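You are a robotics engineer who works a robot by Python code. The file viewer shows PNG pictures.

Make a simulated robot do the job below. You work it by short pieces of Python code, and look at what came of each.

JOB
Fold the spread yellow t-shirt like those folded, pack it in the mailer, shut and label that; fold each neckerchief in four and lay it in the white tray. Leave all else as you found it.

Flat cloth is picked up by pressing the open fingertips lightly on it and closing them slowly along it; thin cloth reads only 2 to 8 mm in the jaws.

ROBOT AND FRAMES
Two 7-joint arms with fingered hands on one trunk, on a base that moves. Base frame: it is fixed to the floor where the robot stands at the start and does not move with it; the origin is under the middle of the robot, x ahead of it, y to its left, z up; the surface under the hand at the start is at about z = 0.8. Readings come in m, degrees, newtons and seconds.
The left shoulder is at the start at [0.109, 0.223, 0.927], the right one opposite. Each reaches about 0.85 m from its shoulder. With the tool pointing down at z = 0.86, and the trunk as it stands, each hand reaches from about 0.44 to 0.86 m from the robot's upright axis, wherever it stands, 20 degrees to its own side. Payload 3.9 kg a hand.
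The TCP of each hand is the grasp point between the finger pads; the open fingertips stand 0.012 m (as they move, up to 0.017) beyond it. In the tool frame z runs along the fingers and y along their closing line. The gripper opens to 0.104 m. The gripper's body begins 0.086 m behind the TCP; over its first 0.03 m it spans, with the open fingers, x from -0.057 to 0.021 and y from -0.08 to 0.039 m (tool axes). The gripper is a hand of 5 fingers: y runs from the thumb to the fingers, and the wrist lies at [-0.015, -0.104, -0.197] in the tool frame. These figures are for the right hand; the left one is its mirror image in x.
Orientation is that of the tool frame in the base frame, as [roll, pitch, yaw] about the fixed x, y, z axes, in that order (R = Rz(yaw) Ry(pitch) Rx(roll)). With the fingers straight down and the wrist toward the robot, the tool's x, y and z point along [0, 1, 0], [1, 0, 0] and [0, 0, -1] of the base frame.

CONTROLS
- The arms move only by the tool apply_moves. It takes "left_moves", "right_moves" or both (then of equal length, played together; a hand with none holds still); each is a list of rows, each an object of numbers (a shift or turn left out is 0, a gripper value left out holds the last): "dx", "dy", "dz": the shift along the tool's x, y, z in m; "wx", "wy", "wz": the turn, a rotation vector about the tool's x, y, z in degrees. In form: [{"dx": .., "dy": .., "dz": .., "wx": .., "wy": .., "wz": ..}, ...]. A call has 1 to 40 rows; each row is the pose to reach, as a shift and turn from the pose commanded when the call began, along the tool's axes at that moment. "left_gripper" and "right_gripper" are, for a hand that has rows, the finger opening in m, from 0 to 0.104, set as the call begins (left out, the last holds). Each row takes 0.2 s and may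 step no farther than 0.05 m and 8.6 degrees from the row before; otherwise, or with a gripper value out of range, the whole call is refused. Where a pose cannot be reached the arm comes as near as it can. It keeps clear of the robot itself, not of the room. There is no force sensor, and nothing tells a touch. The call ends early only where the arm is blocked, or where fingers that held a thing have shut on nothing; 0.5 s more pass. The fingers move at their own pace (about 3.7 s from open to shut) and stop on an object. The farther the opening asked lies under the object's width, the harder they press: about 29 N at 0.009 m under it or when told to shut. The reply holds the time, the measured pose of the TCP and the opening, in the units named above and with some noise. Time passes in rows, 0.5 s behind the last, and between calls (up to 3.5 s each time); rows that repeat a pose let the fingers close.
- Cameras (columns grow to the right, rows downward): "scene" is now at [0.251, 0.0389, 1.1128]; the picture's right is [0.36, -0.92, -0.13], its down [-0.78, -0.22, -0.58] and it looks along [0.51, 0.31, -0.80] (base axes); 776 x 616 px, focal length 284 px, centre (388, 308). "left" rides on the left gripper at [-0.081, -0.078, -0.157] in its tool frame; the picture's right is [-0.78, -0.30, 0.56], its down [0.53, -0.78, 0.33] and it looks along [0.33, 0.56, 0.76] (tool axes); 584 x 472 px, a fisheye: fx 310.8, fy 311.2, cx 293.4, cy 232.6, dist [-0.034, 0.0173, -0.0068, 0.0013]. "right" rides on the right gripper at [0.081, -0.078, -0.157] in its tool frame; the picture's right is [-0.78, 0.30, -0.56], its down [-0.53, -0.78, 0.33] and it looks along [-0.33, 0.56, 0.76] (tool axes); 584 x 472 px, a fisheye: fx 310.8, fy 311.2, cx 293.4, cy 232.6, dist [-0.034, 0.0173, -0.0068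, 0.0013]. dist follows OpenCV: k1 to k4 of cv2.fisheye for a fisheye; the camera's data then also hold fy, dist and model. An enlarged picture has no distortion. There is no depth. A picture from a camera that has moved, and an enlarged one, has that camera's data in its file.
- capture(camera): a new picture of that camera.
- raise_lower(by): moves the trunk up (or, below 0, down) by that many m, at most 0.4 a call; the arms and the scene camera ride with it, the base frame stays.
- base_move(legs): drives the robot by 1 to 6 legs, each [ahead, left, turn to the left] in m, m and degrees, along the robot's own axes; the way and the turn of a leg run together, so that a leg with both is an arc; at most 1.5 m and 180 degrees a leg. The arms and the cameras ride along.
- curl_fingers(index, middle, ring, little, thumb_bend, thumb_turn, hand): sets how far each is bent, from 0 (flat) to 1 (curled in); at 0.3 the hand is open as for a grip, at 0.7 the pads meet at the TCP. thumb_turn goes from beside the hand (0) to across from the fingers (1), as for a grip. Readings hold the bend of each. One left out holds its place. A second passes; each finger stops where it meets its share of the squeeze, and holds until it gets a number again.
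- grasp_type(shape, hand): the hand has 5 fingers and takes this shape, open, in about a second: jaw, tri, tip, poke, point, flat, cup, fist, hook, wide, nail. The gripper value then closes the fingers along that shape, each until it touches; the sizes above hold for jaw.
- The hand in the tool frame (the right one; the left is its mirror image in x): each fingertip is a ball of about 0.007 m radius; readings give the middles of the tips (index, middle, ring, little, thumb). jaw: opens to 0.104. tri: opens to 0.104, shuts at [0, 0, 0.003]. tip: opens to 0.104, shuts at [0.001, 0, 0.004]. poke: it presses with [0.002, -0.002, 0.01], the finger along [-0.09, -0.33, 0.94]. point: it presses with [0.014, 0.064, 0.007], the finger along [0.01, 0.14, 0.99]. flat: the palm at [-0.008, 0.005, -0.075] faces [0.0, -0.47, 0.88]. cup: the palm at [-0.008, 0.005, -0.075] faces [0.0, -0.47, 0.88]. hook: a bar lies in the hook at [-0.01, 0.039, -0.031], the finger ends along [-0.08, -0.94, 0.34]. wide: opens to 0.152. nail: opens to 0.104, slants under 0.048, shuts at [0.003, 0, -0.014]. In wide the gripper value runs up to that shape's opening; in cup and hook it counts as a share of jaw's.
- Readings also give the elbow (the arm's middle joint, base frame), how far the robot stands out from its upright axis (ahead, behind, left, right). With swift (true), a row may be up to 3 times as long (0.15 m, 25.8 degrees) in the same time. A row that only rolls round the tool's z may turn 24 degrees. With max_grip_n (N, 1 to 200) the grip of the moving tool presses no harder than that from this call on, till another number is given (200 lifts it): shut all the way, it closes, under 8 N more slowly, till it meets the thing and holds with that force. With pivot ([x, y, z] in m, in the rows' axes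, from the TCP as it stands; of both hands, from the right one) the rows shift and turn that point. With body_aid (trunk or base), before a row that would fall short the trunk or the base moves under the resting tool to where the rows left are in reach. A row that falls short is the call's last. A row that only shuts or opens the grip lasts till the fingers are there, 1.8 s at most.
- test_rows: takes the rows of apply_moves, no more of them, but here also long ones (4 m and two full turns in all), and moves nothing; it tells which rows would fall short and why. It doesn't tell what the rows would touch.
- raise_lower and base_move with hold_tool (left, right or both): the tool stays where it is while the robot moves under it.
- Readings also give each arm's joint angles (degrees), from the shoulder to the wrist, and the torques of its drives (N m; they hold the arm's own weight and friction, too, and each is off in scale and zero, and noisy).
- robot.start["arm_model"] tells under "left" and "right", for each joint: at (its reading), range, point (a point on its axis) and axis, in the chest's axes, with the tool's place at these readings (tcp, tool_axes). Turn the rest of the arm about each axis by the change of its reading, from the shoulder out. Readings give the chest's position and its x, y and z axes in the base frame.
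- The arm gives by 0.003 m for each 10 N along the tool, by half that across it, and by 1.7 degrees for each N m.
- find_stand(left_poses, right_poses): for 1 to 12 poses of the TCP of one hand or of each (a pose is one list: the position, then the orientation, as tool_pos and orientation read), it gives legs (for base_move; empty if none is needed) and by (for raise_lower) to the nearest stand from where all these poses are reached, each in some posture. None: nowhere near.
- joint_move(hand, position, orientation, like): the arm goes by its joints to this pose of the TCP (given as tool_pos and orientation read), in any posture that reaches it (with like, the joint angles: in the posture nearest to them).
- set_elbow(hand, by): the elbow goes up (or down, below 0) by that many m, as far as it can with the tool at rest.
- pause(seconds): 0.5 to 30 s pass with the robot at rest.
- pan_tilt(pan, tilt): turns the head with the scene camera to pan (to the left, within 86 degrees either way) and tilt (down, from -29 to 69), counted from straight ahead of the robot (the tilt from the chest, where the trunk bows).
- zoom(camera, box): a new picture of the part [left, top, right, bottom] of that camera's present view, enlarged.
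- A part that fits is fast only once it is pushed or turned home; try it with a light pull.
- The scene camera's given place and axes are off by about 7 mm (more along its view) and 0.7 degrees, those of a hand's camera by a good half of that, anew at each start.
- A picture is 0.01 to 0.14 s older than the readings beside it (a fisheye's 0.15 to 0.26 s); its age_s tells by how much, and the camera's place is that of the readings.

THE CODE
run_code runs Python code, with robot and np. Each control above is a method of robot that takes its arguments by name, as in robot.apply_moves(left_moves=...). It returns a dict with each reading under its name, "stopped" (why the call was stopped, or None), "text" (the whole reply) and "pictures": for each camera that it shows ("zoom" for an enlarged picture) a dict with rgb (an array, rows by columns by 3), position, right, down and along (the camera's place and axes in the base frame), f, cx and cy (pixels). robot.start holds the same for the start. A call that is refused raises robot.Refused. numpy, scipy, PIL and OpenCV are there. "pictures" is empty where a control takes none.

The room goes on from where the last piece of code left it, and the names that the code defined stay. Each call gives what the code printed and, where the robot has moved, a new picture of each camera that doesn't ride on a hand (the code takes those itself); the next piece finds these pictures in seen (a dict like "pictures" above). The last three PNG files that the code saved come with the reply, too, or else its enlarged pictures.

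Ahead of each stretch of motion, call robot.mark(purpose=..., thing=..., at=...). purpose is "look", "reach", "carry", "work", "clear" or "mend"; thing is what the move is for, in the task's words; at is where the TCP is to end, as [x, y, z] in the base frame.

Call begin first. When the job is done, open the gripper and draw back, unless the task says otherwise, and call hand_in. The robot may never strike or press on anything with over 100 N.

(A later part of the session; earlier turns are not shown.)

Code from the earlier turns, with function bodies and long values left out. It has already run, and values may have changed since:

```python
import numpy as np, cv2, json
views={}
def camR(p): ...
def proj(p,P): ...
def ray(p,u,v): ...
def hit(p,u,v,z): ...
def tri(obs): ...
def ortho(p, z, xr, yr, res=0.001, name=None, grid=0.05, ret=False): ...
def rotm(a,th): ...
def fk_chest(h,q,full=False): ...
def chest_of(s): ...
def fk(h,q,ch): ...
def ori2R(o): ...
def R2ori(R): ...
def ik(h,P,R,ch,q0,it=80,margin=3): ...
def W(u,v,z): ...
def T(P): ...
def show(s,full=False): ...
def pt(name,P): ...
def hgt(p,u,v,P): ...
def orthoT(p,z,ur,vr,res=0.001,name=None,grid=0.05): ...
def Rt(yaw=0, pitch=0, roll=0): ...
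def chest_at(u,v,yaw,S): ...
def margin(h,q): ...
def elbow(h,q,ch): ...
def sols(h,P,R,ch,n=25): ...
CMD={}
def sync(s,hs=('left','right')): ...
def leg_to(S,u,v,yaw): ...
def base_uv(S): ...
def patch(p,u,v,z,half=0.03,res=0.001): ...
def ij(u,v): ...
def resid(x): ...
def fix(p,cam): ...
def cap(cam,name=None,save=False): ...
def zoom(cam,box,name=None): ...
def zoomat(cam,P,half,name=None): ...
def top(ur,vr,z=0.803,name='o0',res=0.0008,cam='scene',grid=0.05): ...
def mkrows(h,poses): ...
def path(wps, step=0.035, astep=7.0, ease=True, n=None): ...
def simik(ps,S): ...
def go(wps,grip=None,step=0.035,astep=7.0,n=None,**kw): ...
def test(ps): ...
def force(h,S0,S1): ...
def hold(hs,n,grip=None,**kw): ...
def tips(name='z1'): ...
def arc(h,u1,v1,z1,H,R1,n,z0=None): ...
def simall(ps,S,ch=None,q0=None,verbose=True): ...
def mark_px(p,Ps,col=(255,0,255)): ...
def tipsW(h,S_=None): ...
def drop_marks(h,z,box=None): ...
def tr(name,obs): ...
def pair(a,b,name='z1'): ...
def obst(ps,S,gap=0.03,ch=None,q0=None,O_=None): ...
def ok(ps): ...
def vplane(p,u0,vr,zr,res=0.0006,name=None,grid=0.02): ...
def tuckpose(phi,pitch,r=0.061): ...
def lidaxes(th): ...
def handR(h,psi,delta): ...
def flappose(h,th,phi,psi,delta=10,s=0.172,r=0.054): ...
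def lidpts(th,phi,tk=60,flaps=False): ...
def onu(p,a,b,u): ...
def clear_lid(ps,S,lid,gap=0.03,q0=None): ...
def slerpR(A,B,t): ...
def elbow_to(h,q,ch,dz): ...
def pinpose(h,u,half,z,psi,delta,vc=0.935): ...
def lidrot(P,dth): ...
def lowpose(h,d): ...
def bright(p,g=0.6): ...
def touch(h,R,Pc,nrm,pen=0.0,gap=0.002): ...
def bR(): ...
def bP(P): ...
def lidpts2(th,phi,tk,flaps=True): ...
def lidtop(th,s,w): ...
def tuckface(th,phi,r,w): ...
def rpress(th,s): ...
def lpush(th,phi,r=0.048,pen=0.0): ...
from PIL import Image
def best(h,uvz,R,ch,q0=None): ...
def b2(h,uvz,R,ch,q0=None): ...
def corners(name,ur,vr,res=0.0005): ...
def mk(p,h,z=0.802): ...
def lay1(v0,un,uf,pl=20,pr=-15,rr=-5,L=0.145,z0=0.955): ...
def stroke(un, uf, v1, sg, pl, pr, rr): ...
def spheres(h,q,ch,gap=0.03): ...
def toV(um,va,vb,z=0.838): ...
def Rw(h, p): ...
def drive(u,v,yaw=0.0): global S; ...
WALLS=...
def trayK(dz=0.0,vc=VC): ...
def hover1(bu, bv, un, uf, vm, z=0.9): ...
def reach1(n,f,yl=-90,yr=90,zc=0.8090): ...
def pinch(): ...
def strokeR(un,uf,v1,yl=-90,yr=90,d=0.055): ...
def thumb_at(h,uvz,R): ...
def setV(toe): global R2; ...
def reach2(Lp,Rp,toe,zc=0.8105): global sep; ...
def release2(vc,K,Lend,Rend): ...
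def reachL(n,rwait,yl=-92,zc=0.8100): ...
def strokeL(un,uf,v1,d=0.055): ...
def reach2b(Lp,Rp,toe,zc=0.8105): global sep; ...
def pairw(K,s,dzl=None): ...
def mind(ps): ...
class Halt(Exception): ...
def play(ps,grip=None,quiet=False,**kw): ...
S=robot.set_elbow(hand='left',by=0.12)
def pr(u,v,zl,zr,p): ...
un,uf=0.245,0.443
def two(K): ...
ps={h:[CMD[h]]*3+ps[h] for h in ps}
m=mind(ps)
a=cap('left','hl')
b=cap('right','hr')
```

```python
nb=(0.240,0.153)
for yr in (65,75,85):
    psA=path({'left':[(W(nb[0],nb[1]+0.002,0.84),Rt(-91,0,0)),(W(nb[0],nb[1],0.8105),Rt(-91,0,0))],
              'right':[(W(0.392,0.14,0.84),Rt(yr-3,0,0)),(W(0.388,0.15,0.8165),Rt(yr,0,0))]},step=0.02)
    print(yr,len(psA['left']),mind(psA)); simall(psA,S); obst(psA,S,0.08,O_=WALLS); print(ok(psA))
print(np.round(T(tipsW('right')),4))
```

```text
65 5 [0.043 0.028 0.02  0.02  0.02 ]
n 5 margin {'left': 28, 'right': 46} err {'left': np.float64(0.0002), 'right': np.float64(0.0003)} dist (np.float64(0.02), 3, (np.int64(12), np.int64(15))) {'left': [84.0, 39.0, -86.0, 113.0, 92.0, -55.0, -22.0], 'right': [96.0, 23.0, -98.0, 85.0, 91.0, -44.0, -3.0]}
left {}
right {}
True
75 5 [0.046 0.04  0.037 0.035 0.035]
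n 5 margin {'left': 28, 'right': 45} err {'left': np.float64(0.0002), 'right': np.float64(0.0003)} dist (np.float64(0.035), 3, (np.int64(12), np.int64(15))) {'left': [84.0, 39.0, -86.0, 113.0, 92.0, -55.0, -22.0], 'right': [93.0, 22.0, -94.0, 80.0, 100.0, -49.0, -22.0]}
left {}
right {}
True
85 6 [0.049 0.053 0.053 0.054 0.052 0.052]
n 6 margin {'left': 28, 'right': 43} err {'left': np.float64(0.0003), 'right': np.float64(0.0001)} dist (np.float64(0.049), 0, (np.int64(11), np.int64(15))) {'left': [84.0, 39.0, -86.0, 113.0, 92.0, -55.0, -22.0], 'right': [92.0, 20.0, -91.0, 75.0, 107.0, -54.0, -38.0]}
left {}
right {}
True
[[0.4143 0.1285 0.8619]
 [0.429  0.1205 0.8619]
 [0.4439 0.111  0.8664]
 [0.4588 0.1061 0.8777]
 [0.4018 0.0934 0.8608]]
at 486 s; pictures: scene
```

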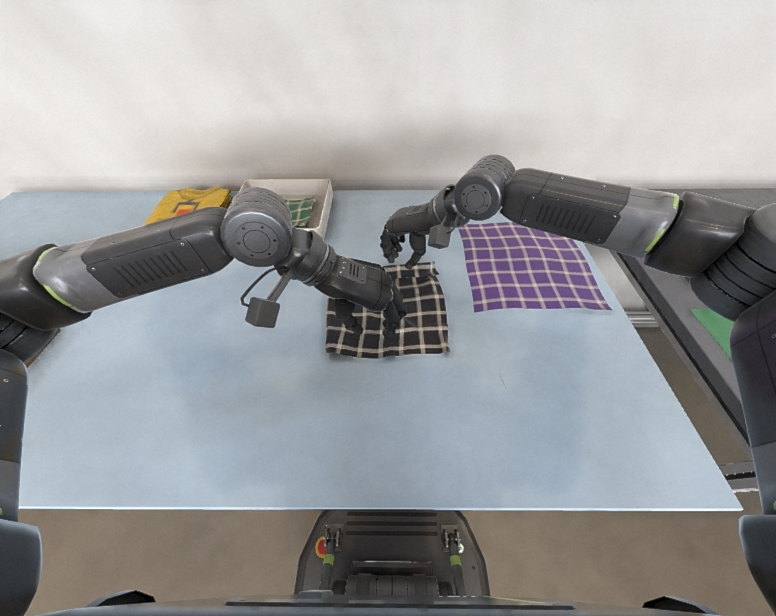

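```python
psA=path({'left':[(W(nb[0],nb[1]+0.002,0.84),Rt(-91,0,0)),(W(nb[0],nb[1],0.8102),Rt(-91,0,0))],
          'right':[(W(0.384,0.14,0.843),Rt(80,0,0)),(W(0.378,0.148,0.8160),Rt(86,0,0))]},step=0.016)
print(mind(psA))
robot.mark(purpose='mend',thing='black neckerchief',at=W(0.378,0.148,0.816).tolist())
S=play(psA,{'left':0.045,'right':0.08})
print(np.round(T(tipsW('right')),4)); print(np.round(T(tipsW('left')),4))
a=cap('left','hl'); b=cap('right','hr'); pair(a,b,'z1')
top((0.15,0.65),(-0.08,0.38),0.803,'o0',0.0007)
```

```text
[0.049 0.049 0.049 0.051 0.051 0.052]
left uvz [0.2393 0.1524 0.8122] err mm [-0.7 -0.6  2. ] gap 0.0443 q [ 83.  39. -85. 113.  91. -56. -22.]
right uvz [0.3779 0.1485 0.816 ] err mm [-0.1  0.5  0. ] gap 0.08 q [ 92.  21. -91.  78. 106. -54. -37.]
[[0.3755 0.195  0.8116]
 [0.3925 0.1948 0.8116]
 [0.4098 0.1938 0.8146]
 [0.4241 0.1933 0.8306]
 [0.374  0.0999 0.8129]]
[[0.2331 0.1233 0.8079]
 [0.25   0.1226 0.8083]
 [0.2666 0.1219 0.8121]
 [0.282  0.1201 0.8246]
 [0.2404 0.1831 0.809 ]]
at 487 s; pictures: scene, z1.png, o0.png
```

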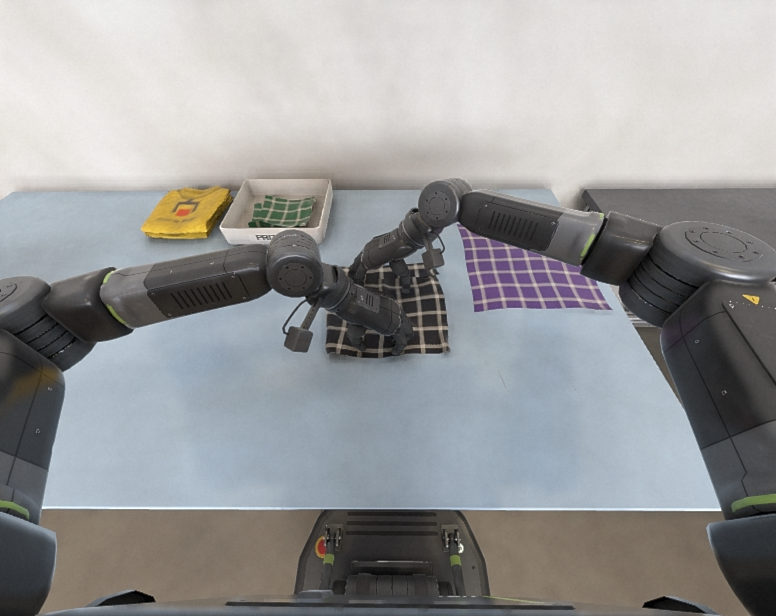

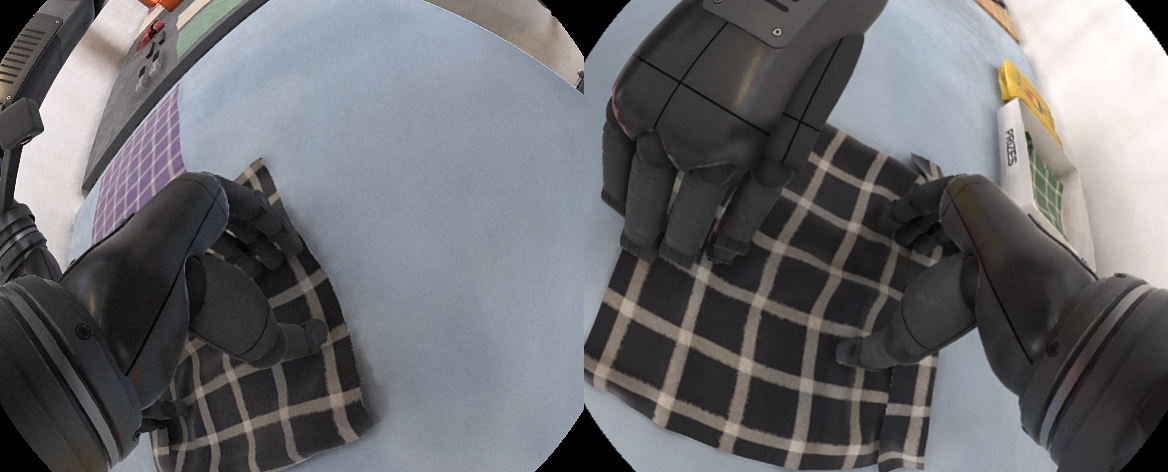

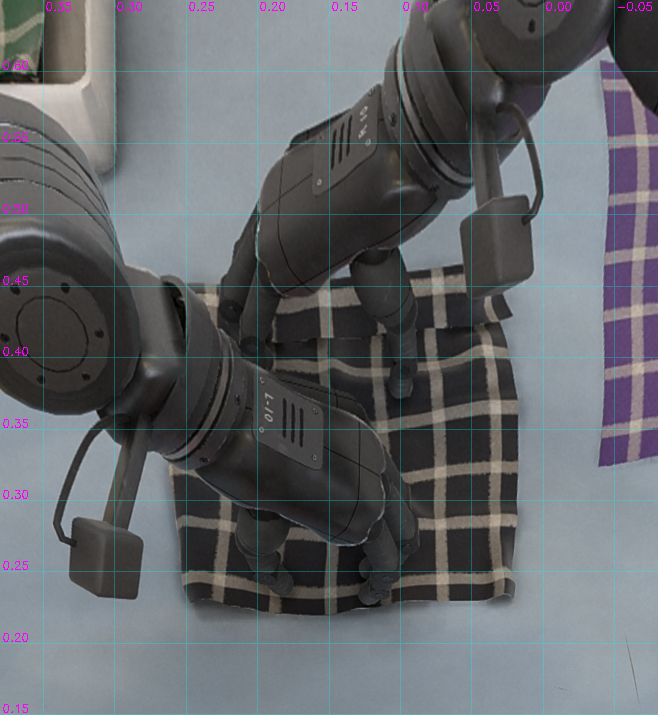

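```python
ps=path({'right':[(W(0.40,0.149,0.8140),Rt(85,0,0)),(W(0.46,0.150,0.8140),Rt(82,0,0)),(W(0.505,0.150,0.8150),Rt(80,0,0)),(W(0.512,0.150,0.835),Rt(80,0,0))]},step=0.016)
simall(ps,S)
if ok(ps):
    robot.mark(purpose='mend',thing='black neckerchief',at=W(0.512,0.15,0.835).tolist())
    S=play(ps)
    b=cap('right','hr'); Image.fromarray(b['rgb']).save('z1.png')
    top((0.15,0.65),(-0.08,0.38),0.803,'o0',0.0007)
    orthoT(b,0.803,(0.15,0.60),(-0.08,0.38),0.0007,'o1')
```

```text
n 11 margin {'right': 5} err {'right': np.float64(0.0026)} dist (np.float64(0.05), 0, (np.int64(12), np.int64(15))) {'right': [94.0, -9.0, -82.0, 7.0, 116.0, -71.0, -70.0]}
right hand would fall short: row 10, 11 (row 10: the arm is stretched; short by 0.006 m and 0.0 degrees; the last pose is in reach with the trunk moved by -0.15 m; with body_aid the robot looks for a place from which the rows are in reach)
right fingertips at the last pose, as now bent (base frame): [[0.809, 0.271, 0.831], [0.826, 0.27, 0.831], [0.843, 0.271, 0.834], [0.858, 0.27, 0.85], [0.812, 0.175, 0.832]]
at 487 s; pictures: scene
```

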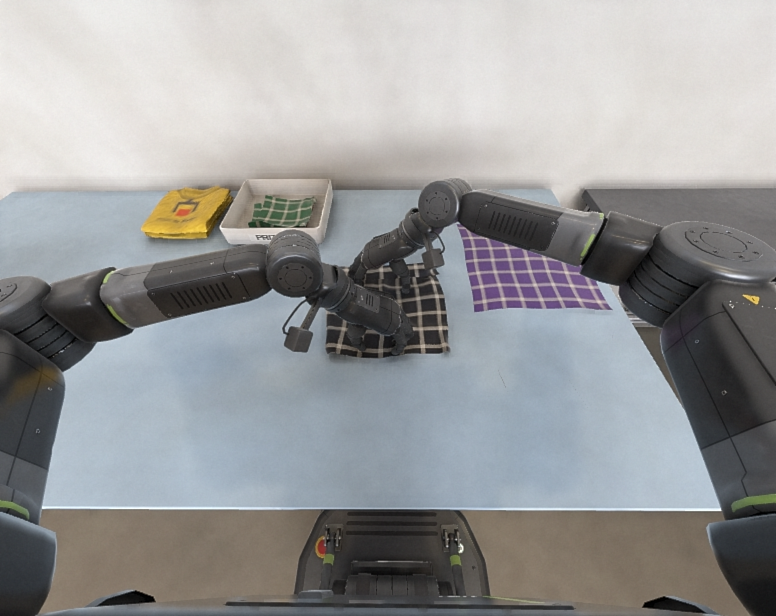

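```python
ps=path({'right':[(W(0.40,0.149,0.8140),Rt(83,0,-2)),(W(0.46,0.150,0.8143),Rt(76,0,-8)),(W(0.505,0.150,0.8155),Rt(72,0,-12)),(W(0.510,0.150,0.835),Rt(72,0,-12))]},step=0.016)
simall(ps,S)
tp=np.array(S['right_fingertips'])
for P,R in ps['right'][::2]: print(np.round(T(P+tp@R.T)[[0,1,2,4]][:,[0,2]].ravel(),4))
if ok(ps):
    robot.mark(purpose='mend',thing='black neckerchief',at=W(0.510,0.15,0.835).tolist())
    S=play(ps)
    b=cap('right','hr'); Image.fromarray(b['rgb']).save('z1.png')
    top((0.15,0.65),(-0.08,0.38),0.803,'o0',0.0007)
    orthoT(b,0.803,(0.15,0.60),(-0.08,0.38),0.0007,'o1')
```

```text
n 11 margin {'right': 32} err {'right': np.float64(0.0003)} dist (np.float64(0.045), 2, (np.int64(12), np.int64(15))) {'right': [94.0, 9.0, -92.0, 52.0, 100.0, -49.0, -38.0]}
[0.3843 0.8107 0.4014 0.8108 0.4187 0.8141 0.3814 0.8117]
[0.4169 0.8094 0.4339 0.8104 0.4509 0.8144 0.4078 0.8108]
[0.4494 0.8093 0.4662 0.8111 0.4828 0.8161 0.4345 0.8109]
[0.4835 0.8093 0.5    0.812  0.5161 0.8177 0.4636 0.8112]
[0.514  0.8101 0.5302 0.8135 0.5459 0.82   0.4898 0.8121]
[0.5196 0.8297 0.5358 0.8331 0.5514 0.8397 0.4952 0.8317]
right uvz [0.5109 0.1505 0.8357] err mm [0.9 0.5 0.7] gap 0.08 q [ 94.  10. -90.  52.  99. -49. -37.]
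at 490 s; pictures: scene, z1.png, o0.png, o1.png
```

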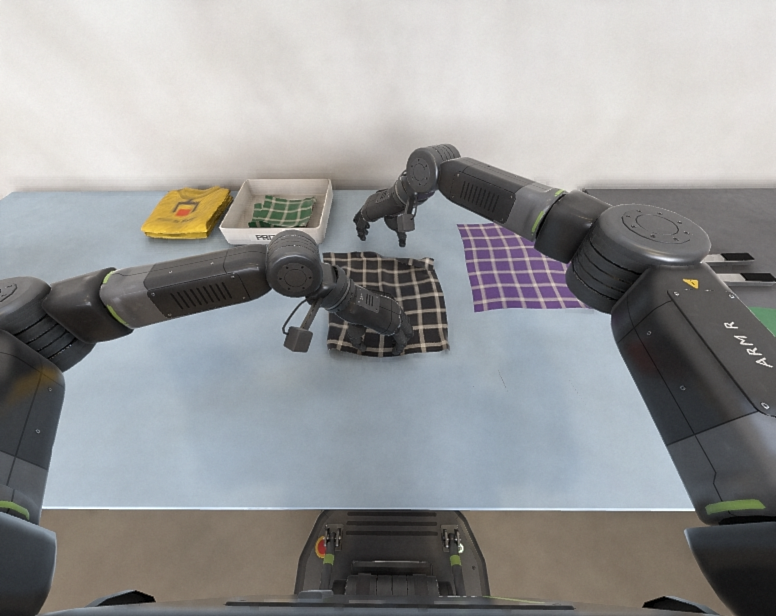

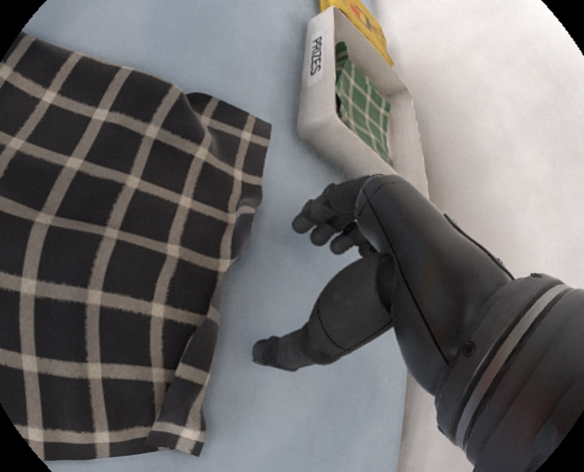

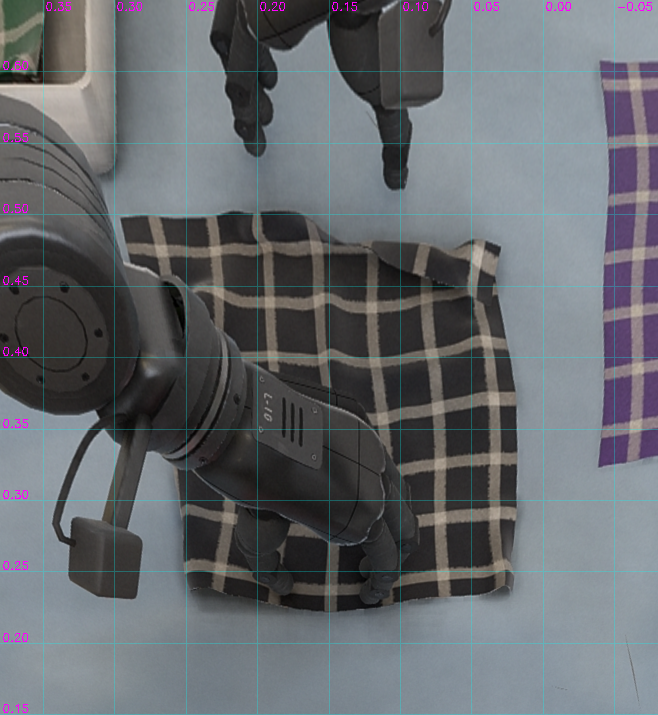

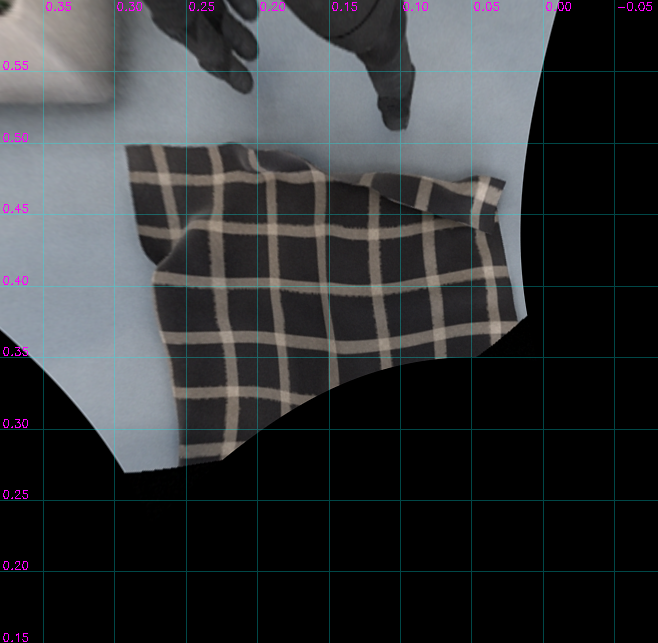

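```python
ps=path({'right':[(W(0.475,0.12,0.855),Rt(76,0,-7)),(W(0.425,0.083,0.84),Rt(80,1,-2)),(W(0.415,0.076,0.8150),Rt(80,1.5,-2)),(W(0.44,0.075,0.8135),Rt(79,1.5,-3)),(W(0.485,0.073,0.8135),Rt(77,1.5,-7)),(W(0.525,0.072,0.8145),Rt(75,1.5,-10)),(W(0.528,0.085,0.838),Rt(75,0,-10))]},step=0.02)
simall(ps,S)
if ok(ps):
    robot.mark(purpose='mend',thing='black neckerchief',at=W(0.528,0.085,0.838).tolist())
    S=play(ps,{'right':0.045})
    b=cap('right','hr'); Image.fromarray(b['rgb']).save('z1.png')
    top((0.15,0.65),(-0.08,0.38),0.803,'o0',0.0007)
    orthoT(b,0.803,(0.15,0.60),(-0.08,0.38),0.0007,'o1')
```

```text
n 15 margin {'right': 34} err {'right': np.float64(0.0002)} dist (np.float64(0.081), 0, (np.int64(12), np.int64(15))) {'right': [93.0, 13.0, -86.0, 45.0, 106.0, -56.0, -54.0]}
right uvz [0.5286 0.0856 0.838 ] err mm [0.6 0.6 0. ] gap 0.044 q [ 93.  13. -86.  45. 107. -56. -54.]
at 493 s; pictures: scene, z1.png, o0.png, o1.png
```

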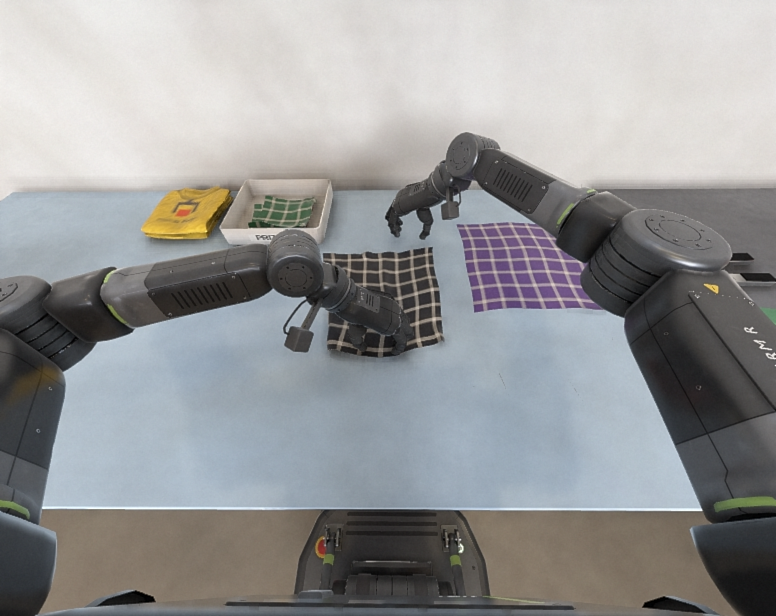

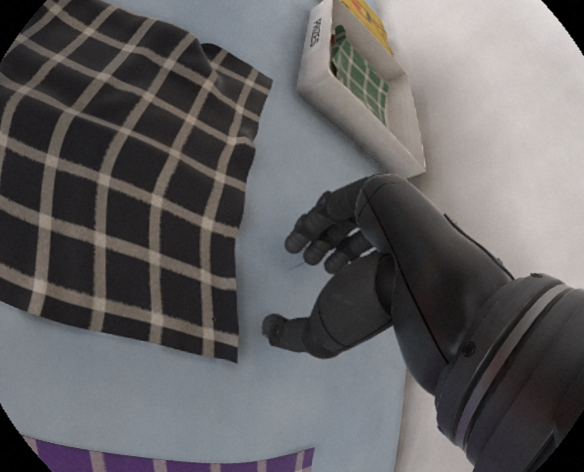

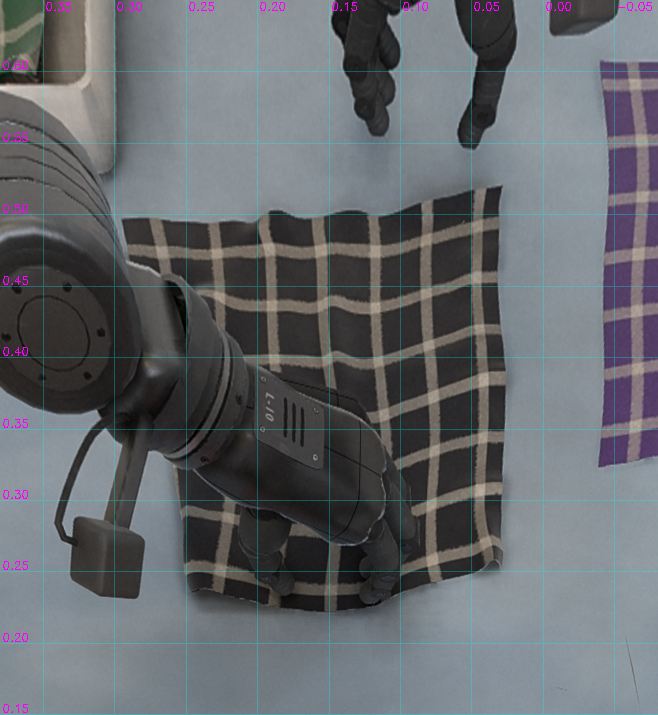

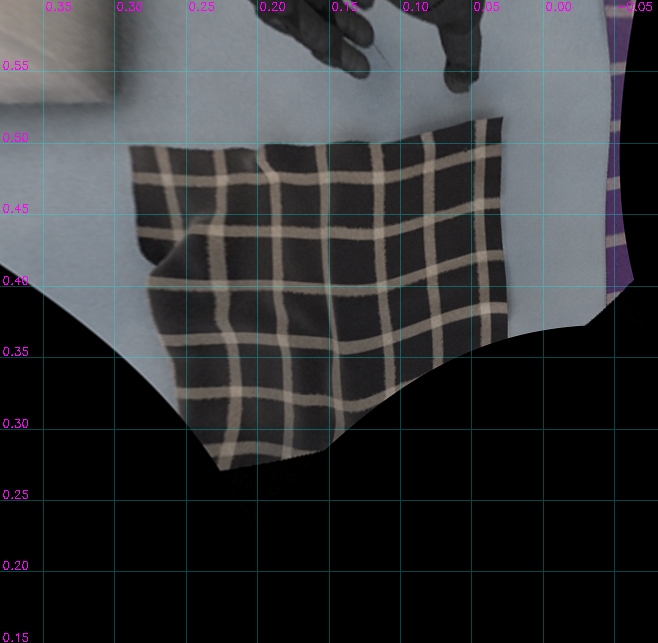

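```python
fb=(0.472,0.160)
ps=path({'right':[(W(0.485,0.145,0.842),Rt(86,0,-3)),(W(fb[0],fb[1],0.825),Rt(89,0,0)),(W(fb[0],fb[1],0.8100),Rt(89,0,0))]},step=0.022)
simall(ps,S)
if ok(ps):
    robot.mark(purpose='reach',thing='black neckerchief',at=W(*fb,0.81).tolist())
    S=play(ps)
    print(np.round(T(tipsW('right')),4)); print(np.round(T(tipsW('left')),4))
    a=cap('left','hl'); b=cap('right','hr'); Image.fromarray(np.hstack([mk(a,'left'),mk(b,'right')])).save('z1.png')
    top((0.15,0.65),(-0.08,0.38),0.803,'o0',0.0007)
```

```text
n 7 margin {'right': 24} err {'right': np.float64(0.0002)} dist (np.float64(0.098), 6, (np.int64(11), np.int64(15))) {'right': [90.0, 1.0, -84.0, 32.0, 114.0, -68.0, -65.0]}
right uvz [0.4728 0.1614 0.8124] err mm [0.8 1.4 2.4] gap 0.0443 q [ 89.   1. -81.  33. 111. -69. -65.]
[[0.4669 0.1907 0.8076]
 [0.4845 0.19   0.8086]
 [0.5014 0.1901 0.8118]
 [0.5164 0.1924 0.8244]
 [0.4716 0.1305 0.809 ]]
[[0.2336 0.1237 0.809 ]
 [0.2502 0.1234 0.8087]
 [0.2671 0.122  0.8124]
 [0.2824 0.1203 0.825 ]
 [0.2392 0.1829 0.8093]]
at 495 s; pictures: scene, z1.png, o0.png
```

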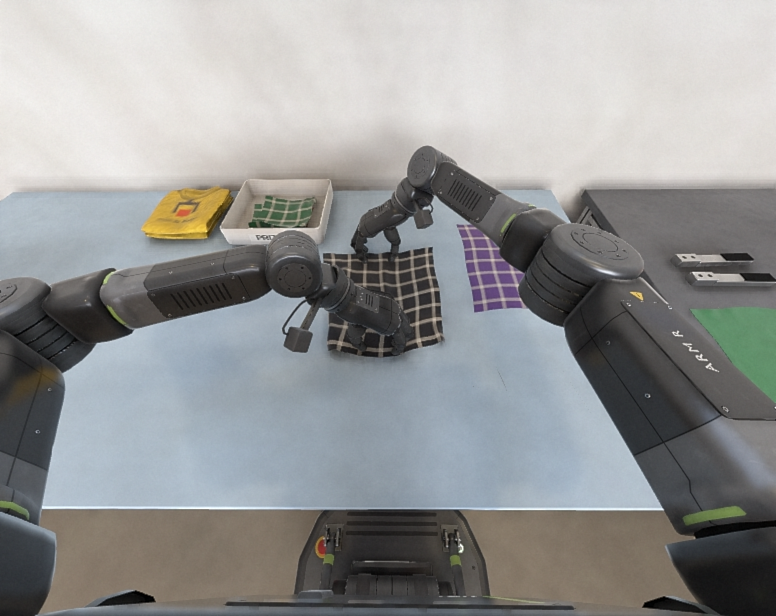

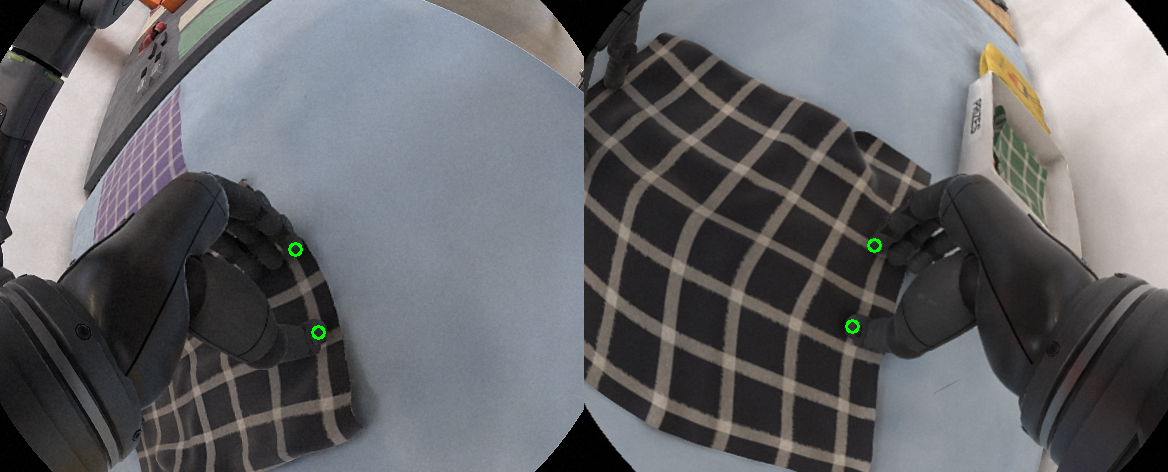

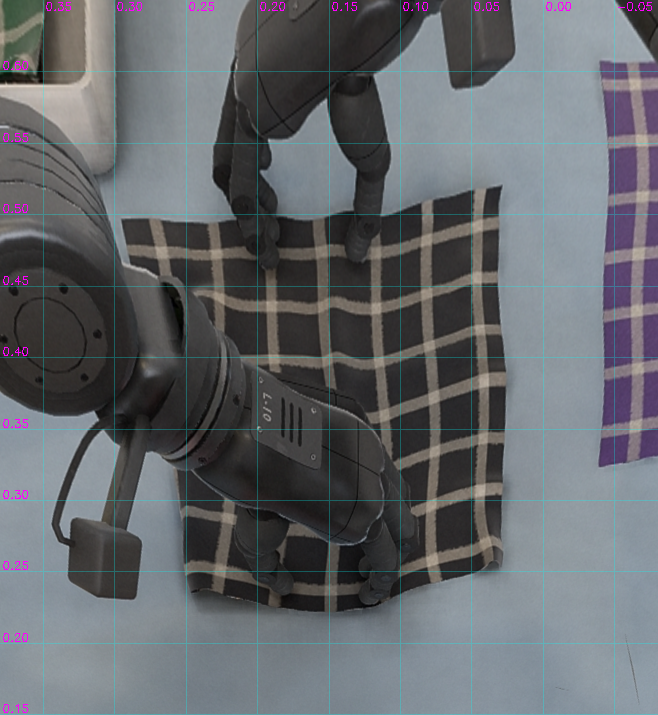

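```python
robot.mark(purpose='work',thing='black neckerchief',at=W(*fb,0.81).tolist())
S=hold(['left','right'],1,{'left':0.0,'right':0.0},max_grip_n=6)
print(S['clock']); tips('z1')
top((0.15,0.65),(-0.08,0.38),0.803,'o0',0.0007)
a=cap('left','hl'); b=cap('right','hr'); pair(a,b,'z2')
```

```text
left uvz [0.2394 0.1524 0.813 ] err mm [-0.6 -0.6  2.8] gap 0.0 q [ 83.  39. -85. 113.  91. -56. -22.]
right uvz [0.4727 0.1609 0.813 ] err mm [0.7 0.9 3. ] gap 0.0 q [ 89.   1. -81.  33. 111. -69. -65.]
497.5
at 498 s; pictures: scene, z1.png, o0.png, z2.png
```

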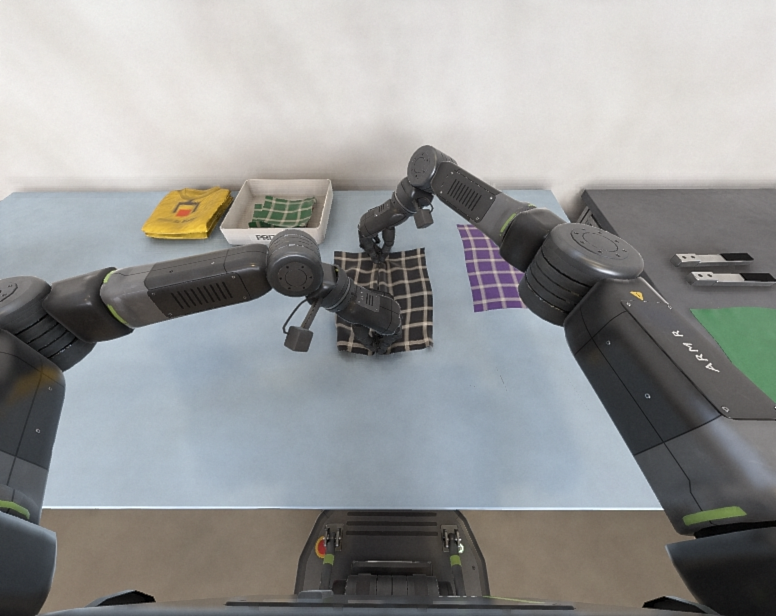

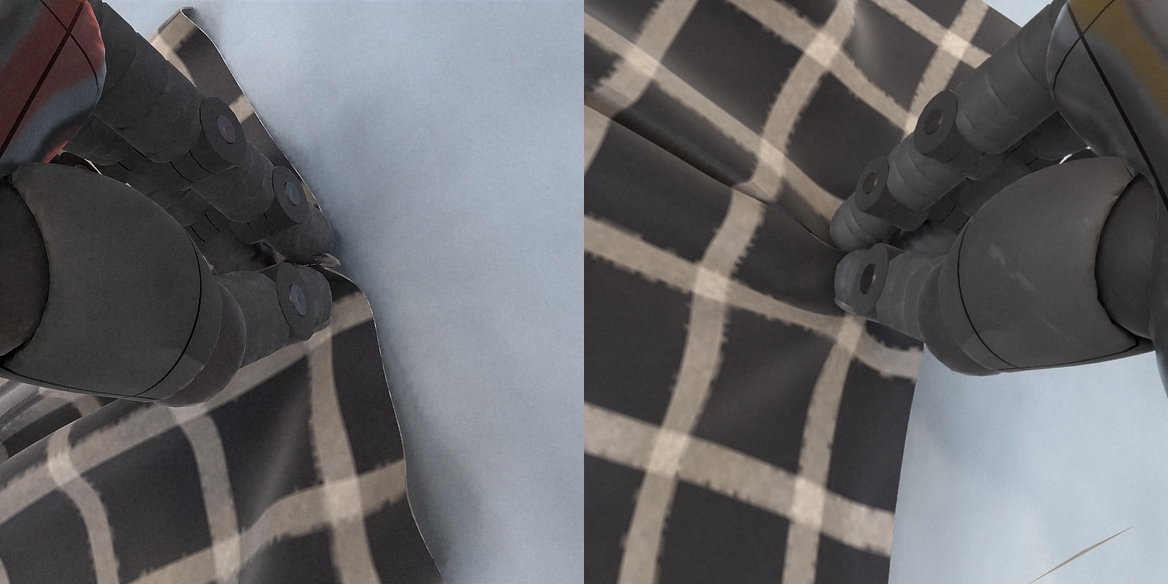

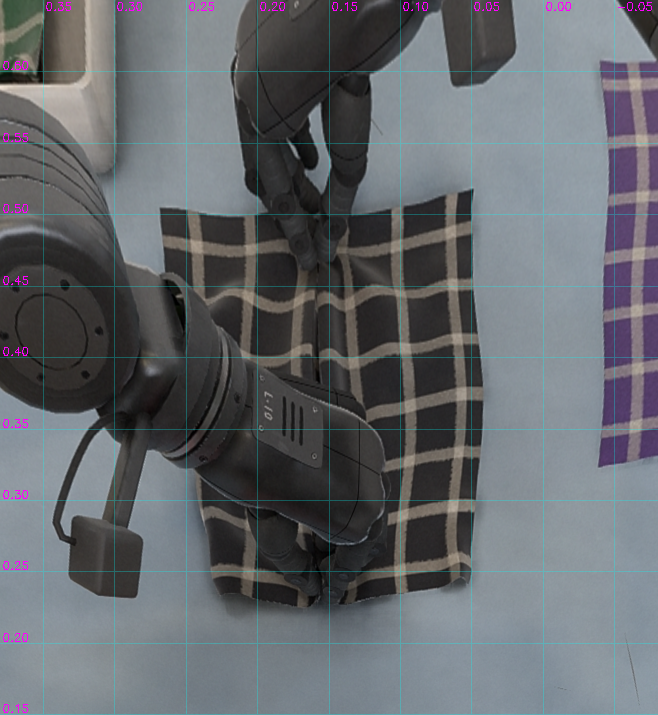

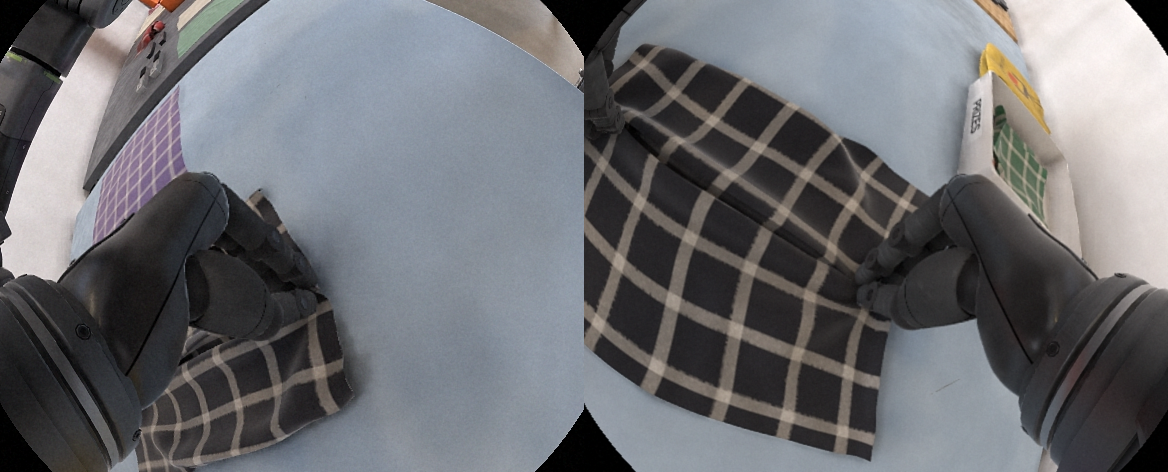

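```python
un,uf=0.228,0.461
ps=path({'left':[(W(0.239,0.154,0.84),Rt(-91,0,0)),(W(0.234,0.165,0.90),Rt(-90,0,0)),(W(un,0.175,0.957),Rt(-90,0,0))],
         'right':[(W(0.472,0.160,0.84),Rt(89,0,0)),(W(0.467,0.168,0.90),Rt(90,0,0)),(W(uf,0.175,0.957),Rt(90,0,0))]},step=0.022)
q=simall(ps,S); print(mind(ps)); obst(ps,S,0.0,O_=WALLS)
if ok(ps):
    robot.mark(purpose='work',thing='black neckerchief',at=W(uf,0.175,0.957).tolist())
    S=play(ps,{'left':0.0,'right':0.0},max_grip_n=11)
    a=cap('left','hl'); b=cap('right','hr'); pair(a,b,'z2'); tips('z1')
    zoom('scene',[280,150,480,400],'z3')
```

```text
n 8 margin {'left': 28, 'right': 23} err {'left': np.float64(0.0001), 'right': np.float64(0.0001)} dist (np.float64(0.1), 0, (np.int64(11), np.int64(15))) {'left': [98.0, 43.0, -75.0, 116.0, 107.0, -68.0, -17.0], 'right': [102.0, 0.0, -79.0, 34.0, 114.0, -79.0, -56.0]}
[0.1   0.101 0.102 0.103 0.103 0.104 0.104 0.105]
left {}
right {}
left uvz [0.2271 0.1755 0.9563] err mm [-0.9  0.5 -0.7] gap 0.0 q [ 99.  43. -75. 117. 107. -68. -16.]
right uvz [0.461  0.1751 0.9573] err mm [0.  0.1 0.3] gap 0.0 q [103.   2. -82.  36. 116. -78. -56.]
at 502 s; pictures: scene, z2.png, z1.png, z3.png
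```

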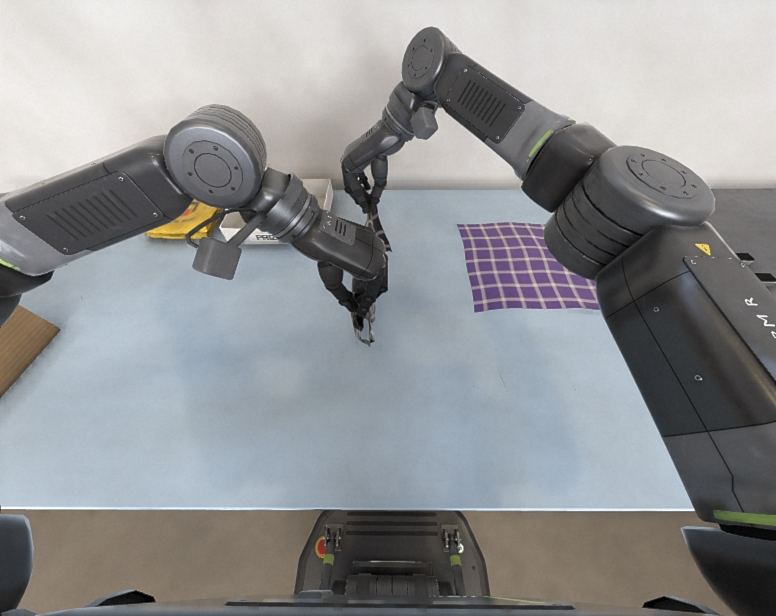

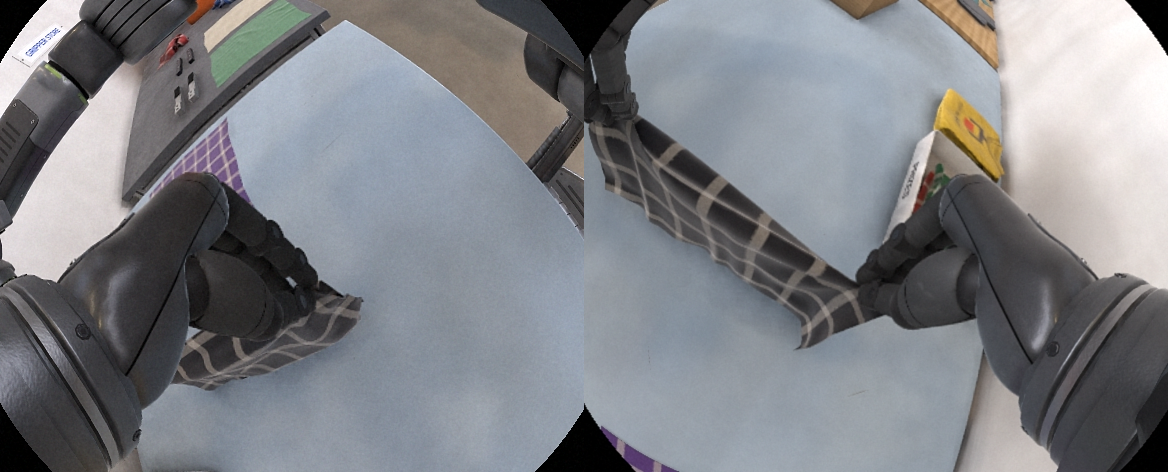

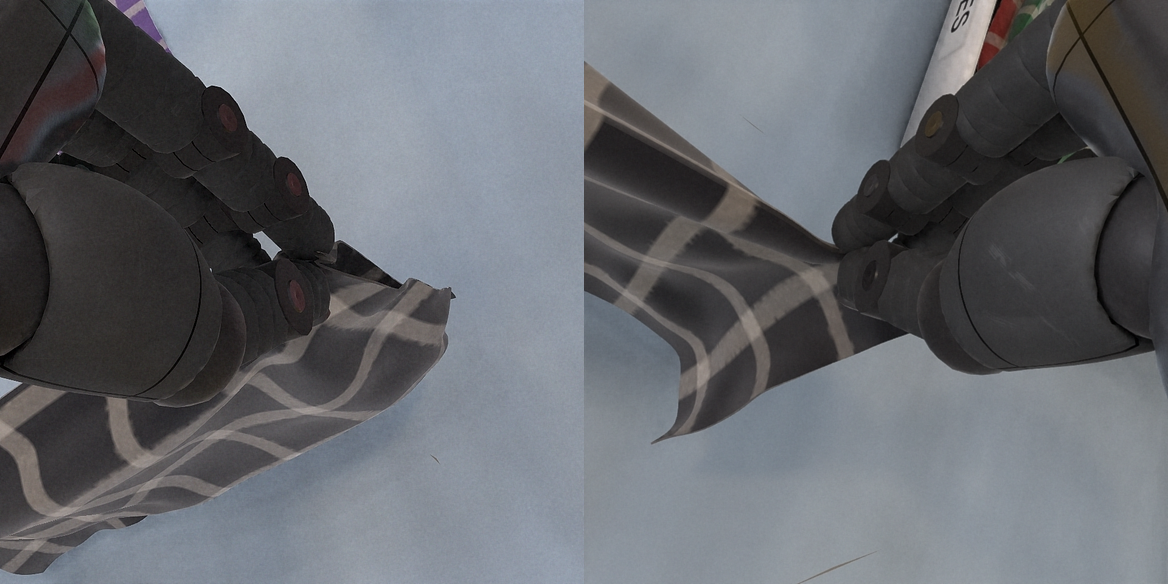

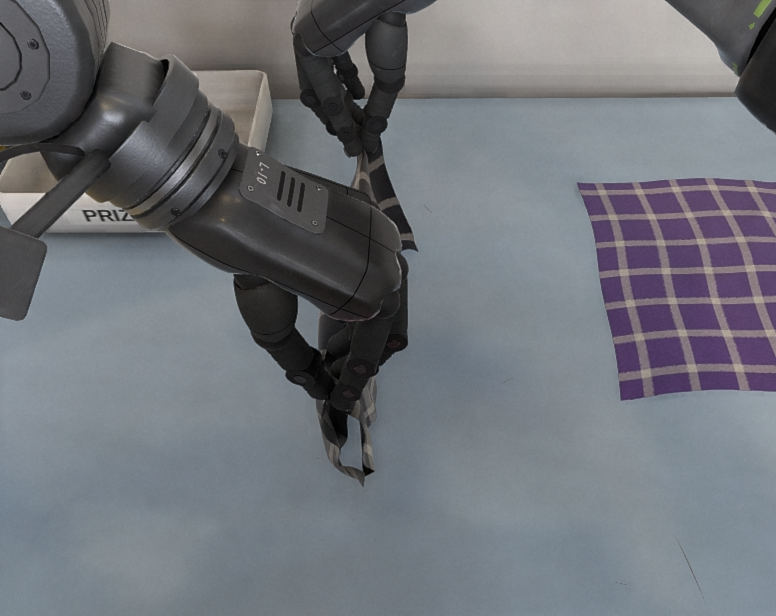

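```python
un,uf=0.222,0.456
def fold1_left(v0,un,uf,z0=0.957,pl=20,pr=-14,L=0.14):
    vc=T(CMD['left'][0])[1]
    p1=path({'left':[(W(un,v0,z0),Rt(-90,0,0))],'right':[(W(uf,v0,z0),Rt(90,0,0))]},step=0.022)
    old=dict(CMD)
    for h in p1: CMD[h]=p1[h][-1]
    p2=lay1(v0,un,uf,pl=pl,pr=pr,rr=0,L=L)
    CMD.update(old)
    return p1,p2
for v0 in (0.04,0.055):
    p1,p2=fold1_left(v0,un,uf); ps={h:p1[h]+p2[h] for h in p1}
    simall(ps,S); obst(ps,S,0.0,O_=WALLS); print(mind(ps).min(), ok(ps))
```

```text
n 18 margin {'left': 25, 'right': 15} err {'left': np.float64(0.0002), 'right': np.float64(0.0002)} dist (np.float64(0.105), 4, (np.int64(11), np.int64(15))) {'left': [70.0, 54.0, -77.0, 118.0, 108.0, -42.0, -46.0], 'right': [94.0, -8.0, -91.0, 27.0, 108.0, -74.0, -58.0]}
left {}
right {}
0.105 True
n 17 margin {'left': 24, 'right': 10} err {'left': np.float64(0.0002), 'right': np.float64(0.0002)} dist (np.float64(0.105), 3, (np.int64(11), np.int64(15))) {'left': [69.0, 57.0, -75.0, 118.0, 111.0, -43.0, -49.0], 'right': [94.0, -13.0, -90.0, 20.0, 108.0, -75.0, -60.0]}
left {}
right {}
0.105 True
at 502 s; pictures: scene
```

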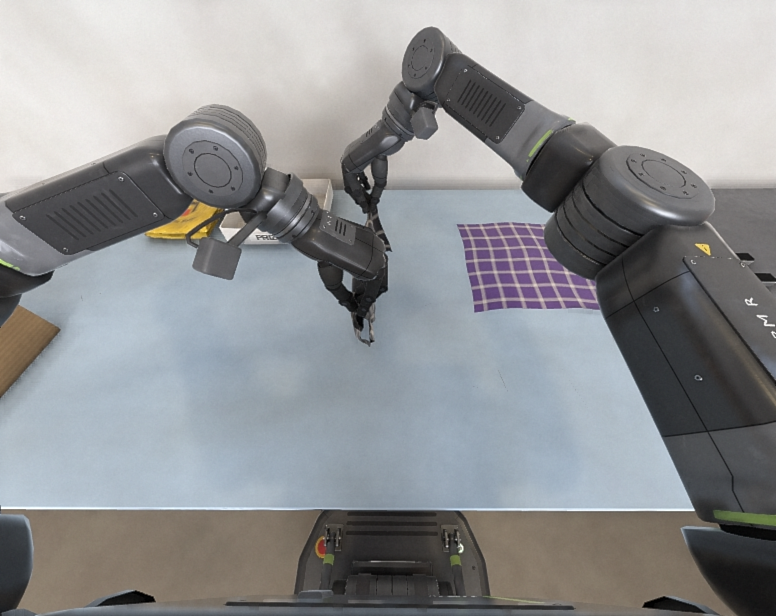

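```python
v0=0.04
p1,p2=fold1_left(v0,un,uf)
robot.mark(purpose='work',thing='black neckerchief',at=W(uf,v0,0.957).tolist())
S=play(p1)
zoom('scene',[370,150,570,400],'z3'); a=cap('left','hl'); b=cap('right','hr'); pair(a,b,'z2')
```

```text
left uvz [0.2216 0.0394 0.9562] err mm [-0.4 -0.6 -0.8] gap 0.0 q [102.  20. -80. 107.  98. -63.  -2.]
right uvz [0.4555 0.0393 0.9564] err mm [-0.5 -0.7 -0.6] gap 0.0 q [102.  22. -80.  52. 117. -81. -58.]
at 505 s; pictures: scene, z3.png, z2.png
```

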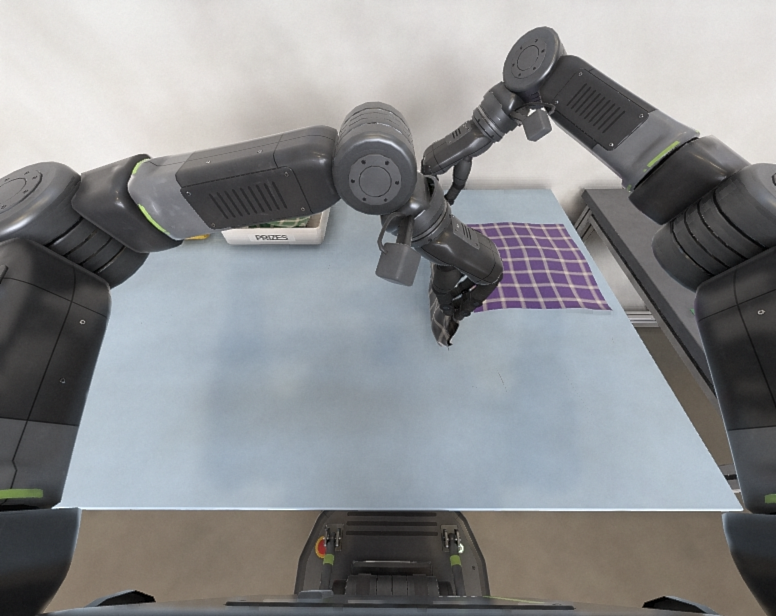

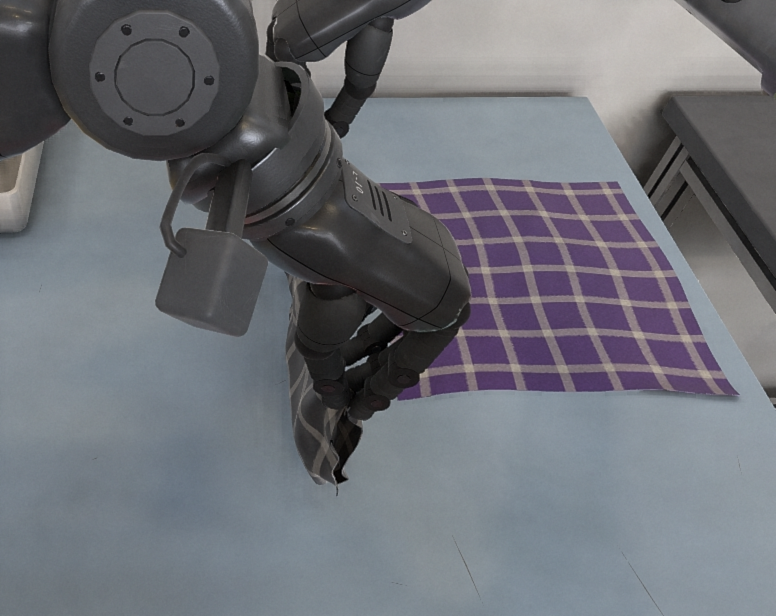

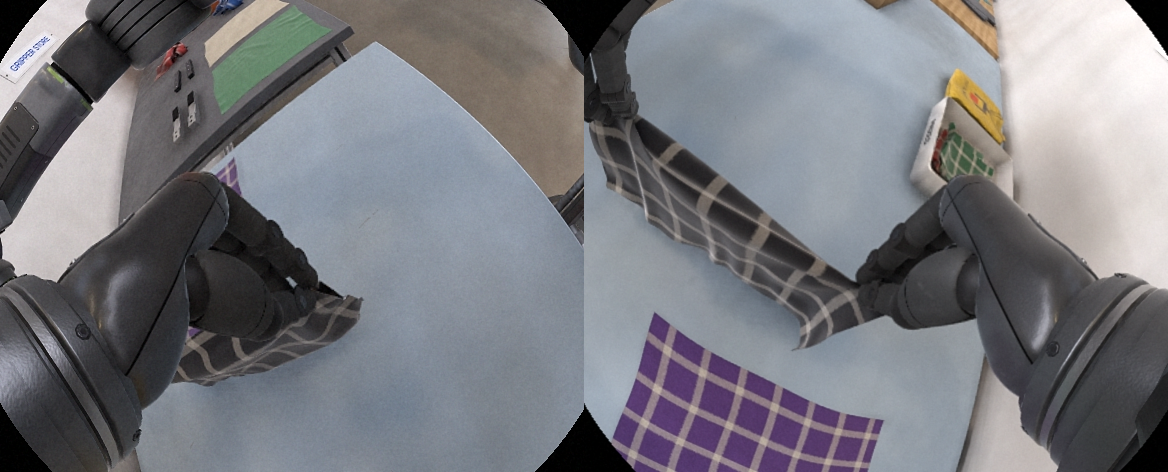

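```python
robot.mark(purpose='work',thing='black neckerchief',at=W(uf,v0+0.14,0.821).tolist())
S=play(p2)
top((0.15,0.60),(-0.08,0.32),0.805,'o0',0.0007); a=cap('left','hl'); b=cap('right','hr'); pair(a,b,'z2')
orthoT(b,0.805,(0.15,0.60),(-0.08,0.32),0.0007,'o1')
```

```text
left uvz [0.2211 0.1802 0.8202] err mm [-0.9  0.2 -0.8] gap 0.0 q [ 70.  54. -76. 118. 107. -42. -44.]
right uvz [0.4563 0.1801 0.8207] err mm [ 0.3  0.1 -0.3] gap 0.0 q [ 94.  -7. -90.  30. 106. -74. -56.]
at 508 s; pictures: scene, o0.png, z2.png, o1.png
```

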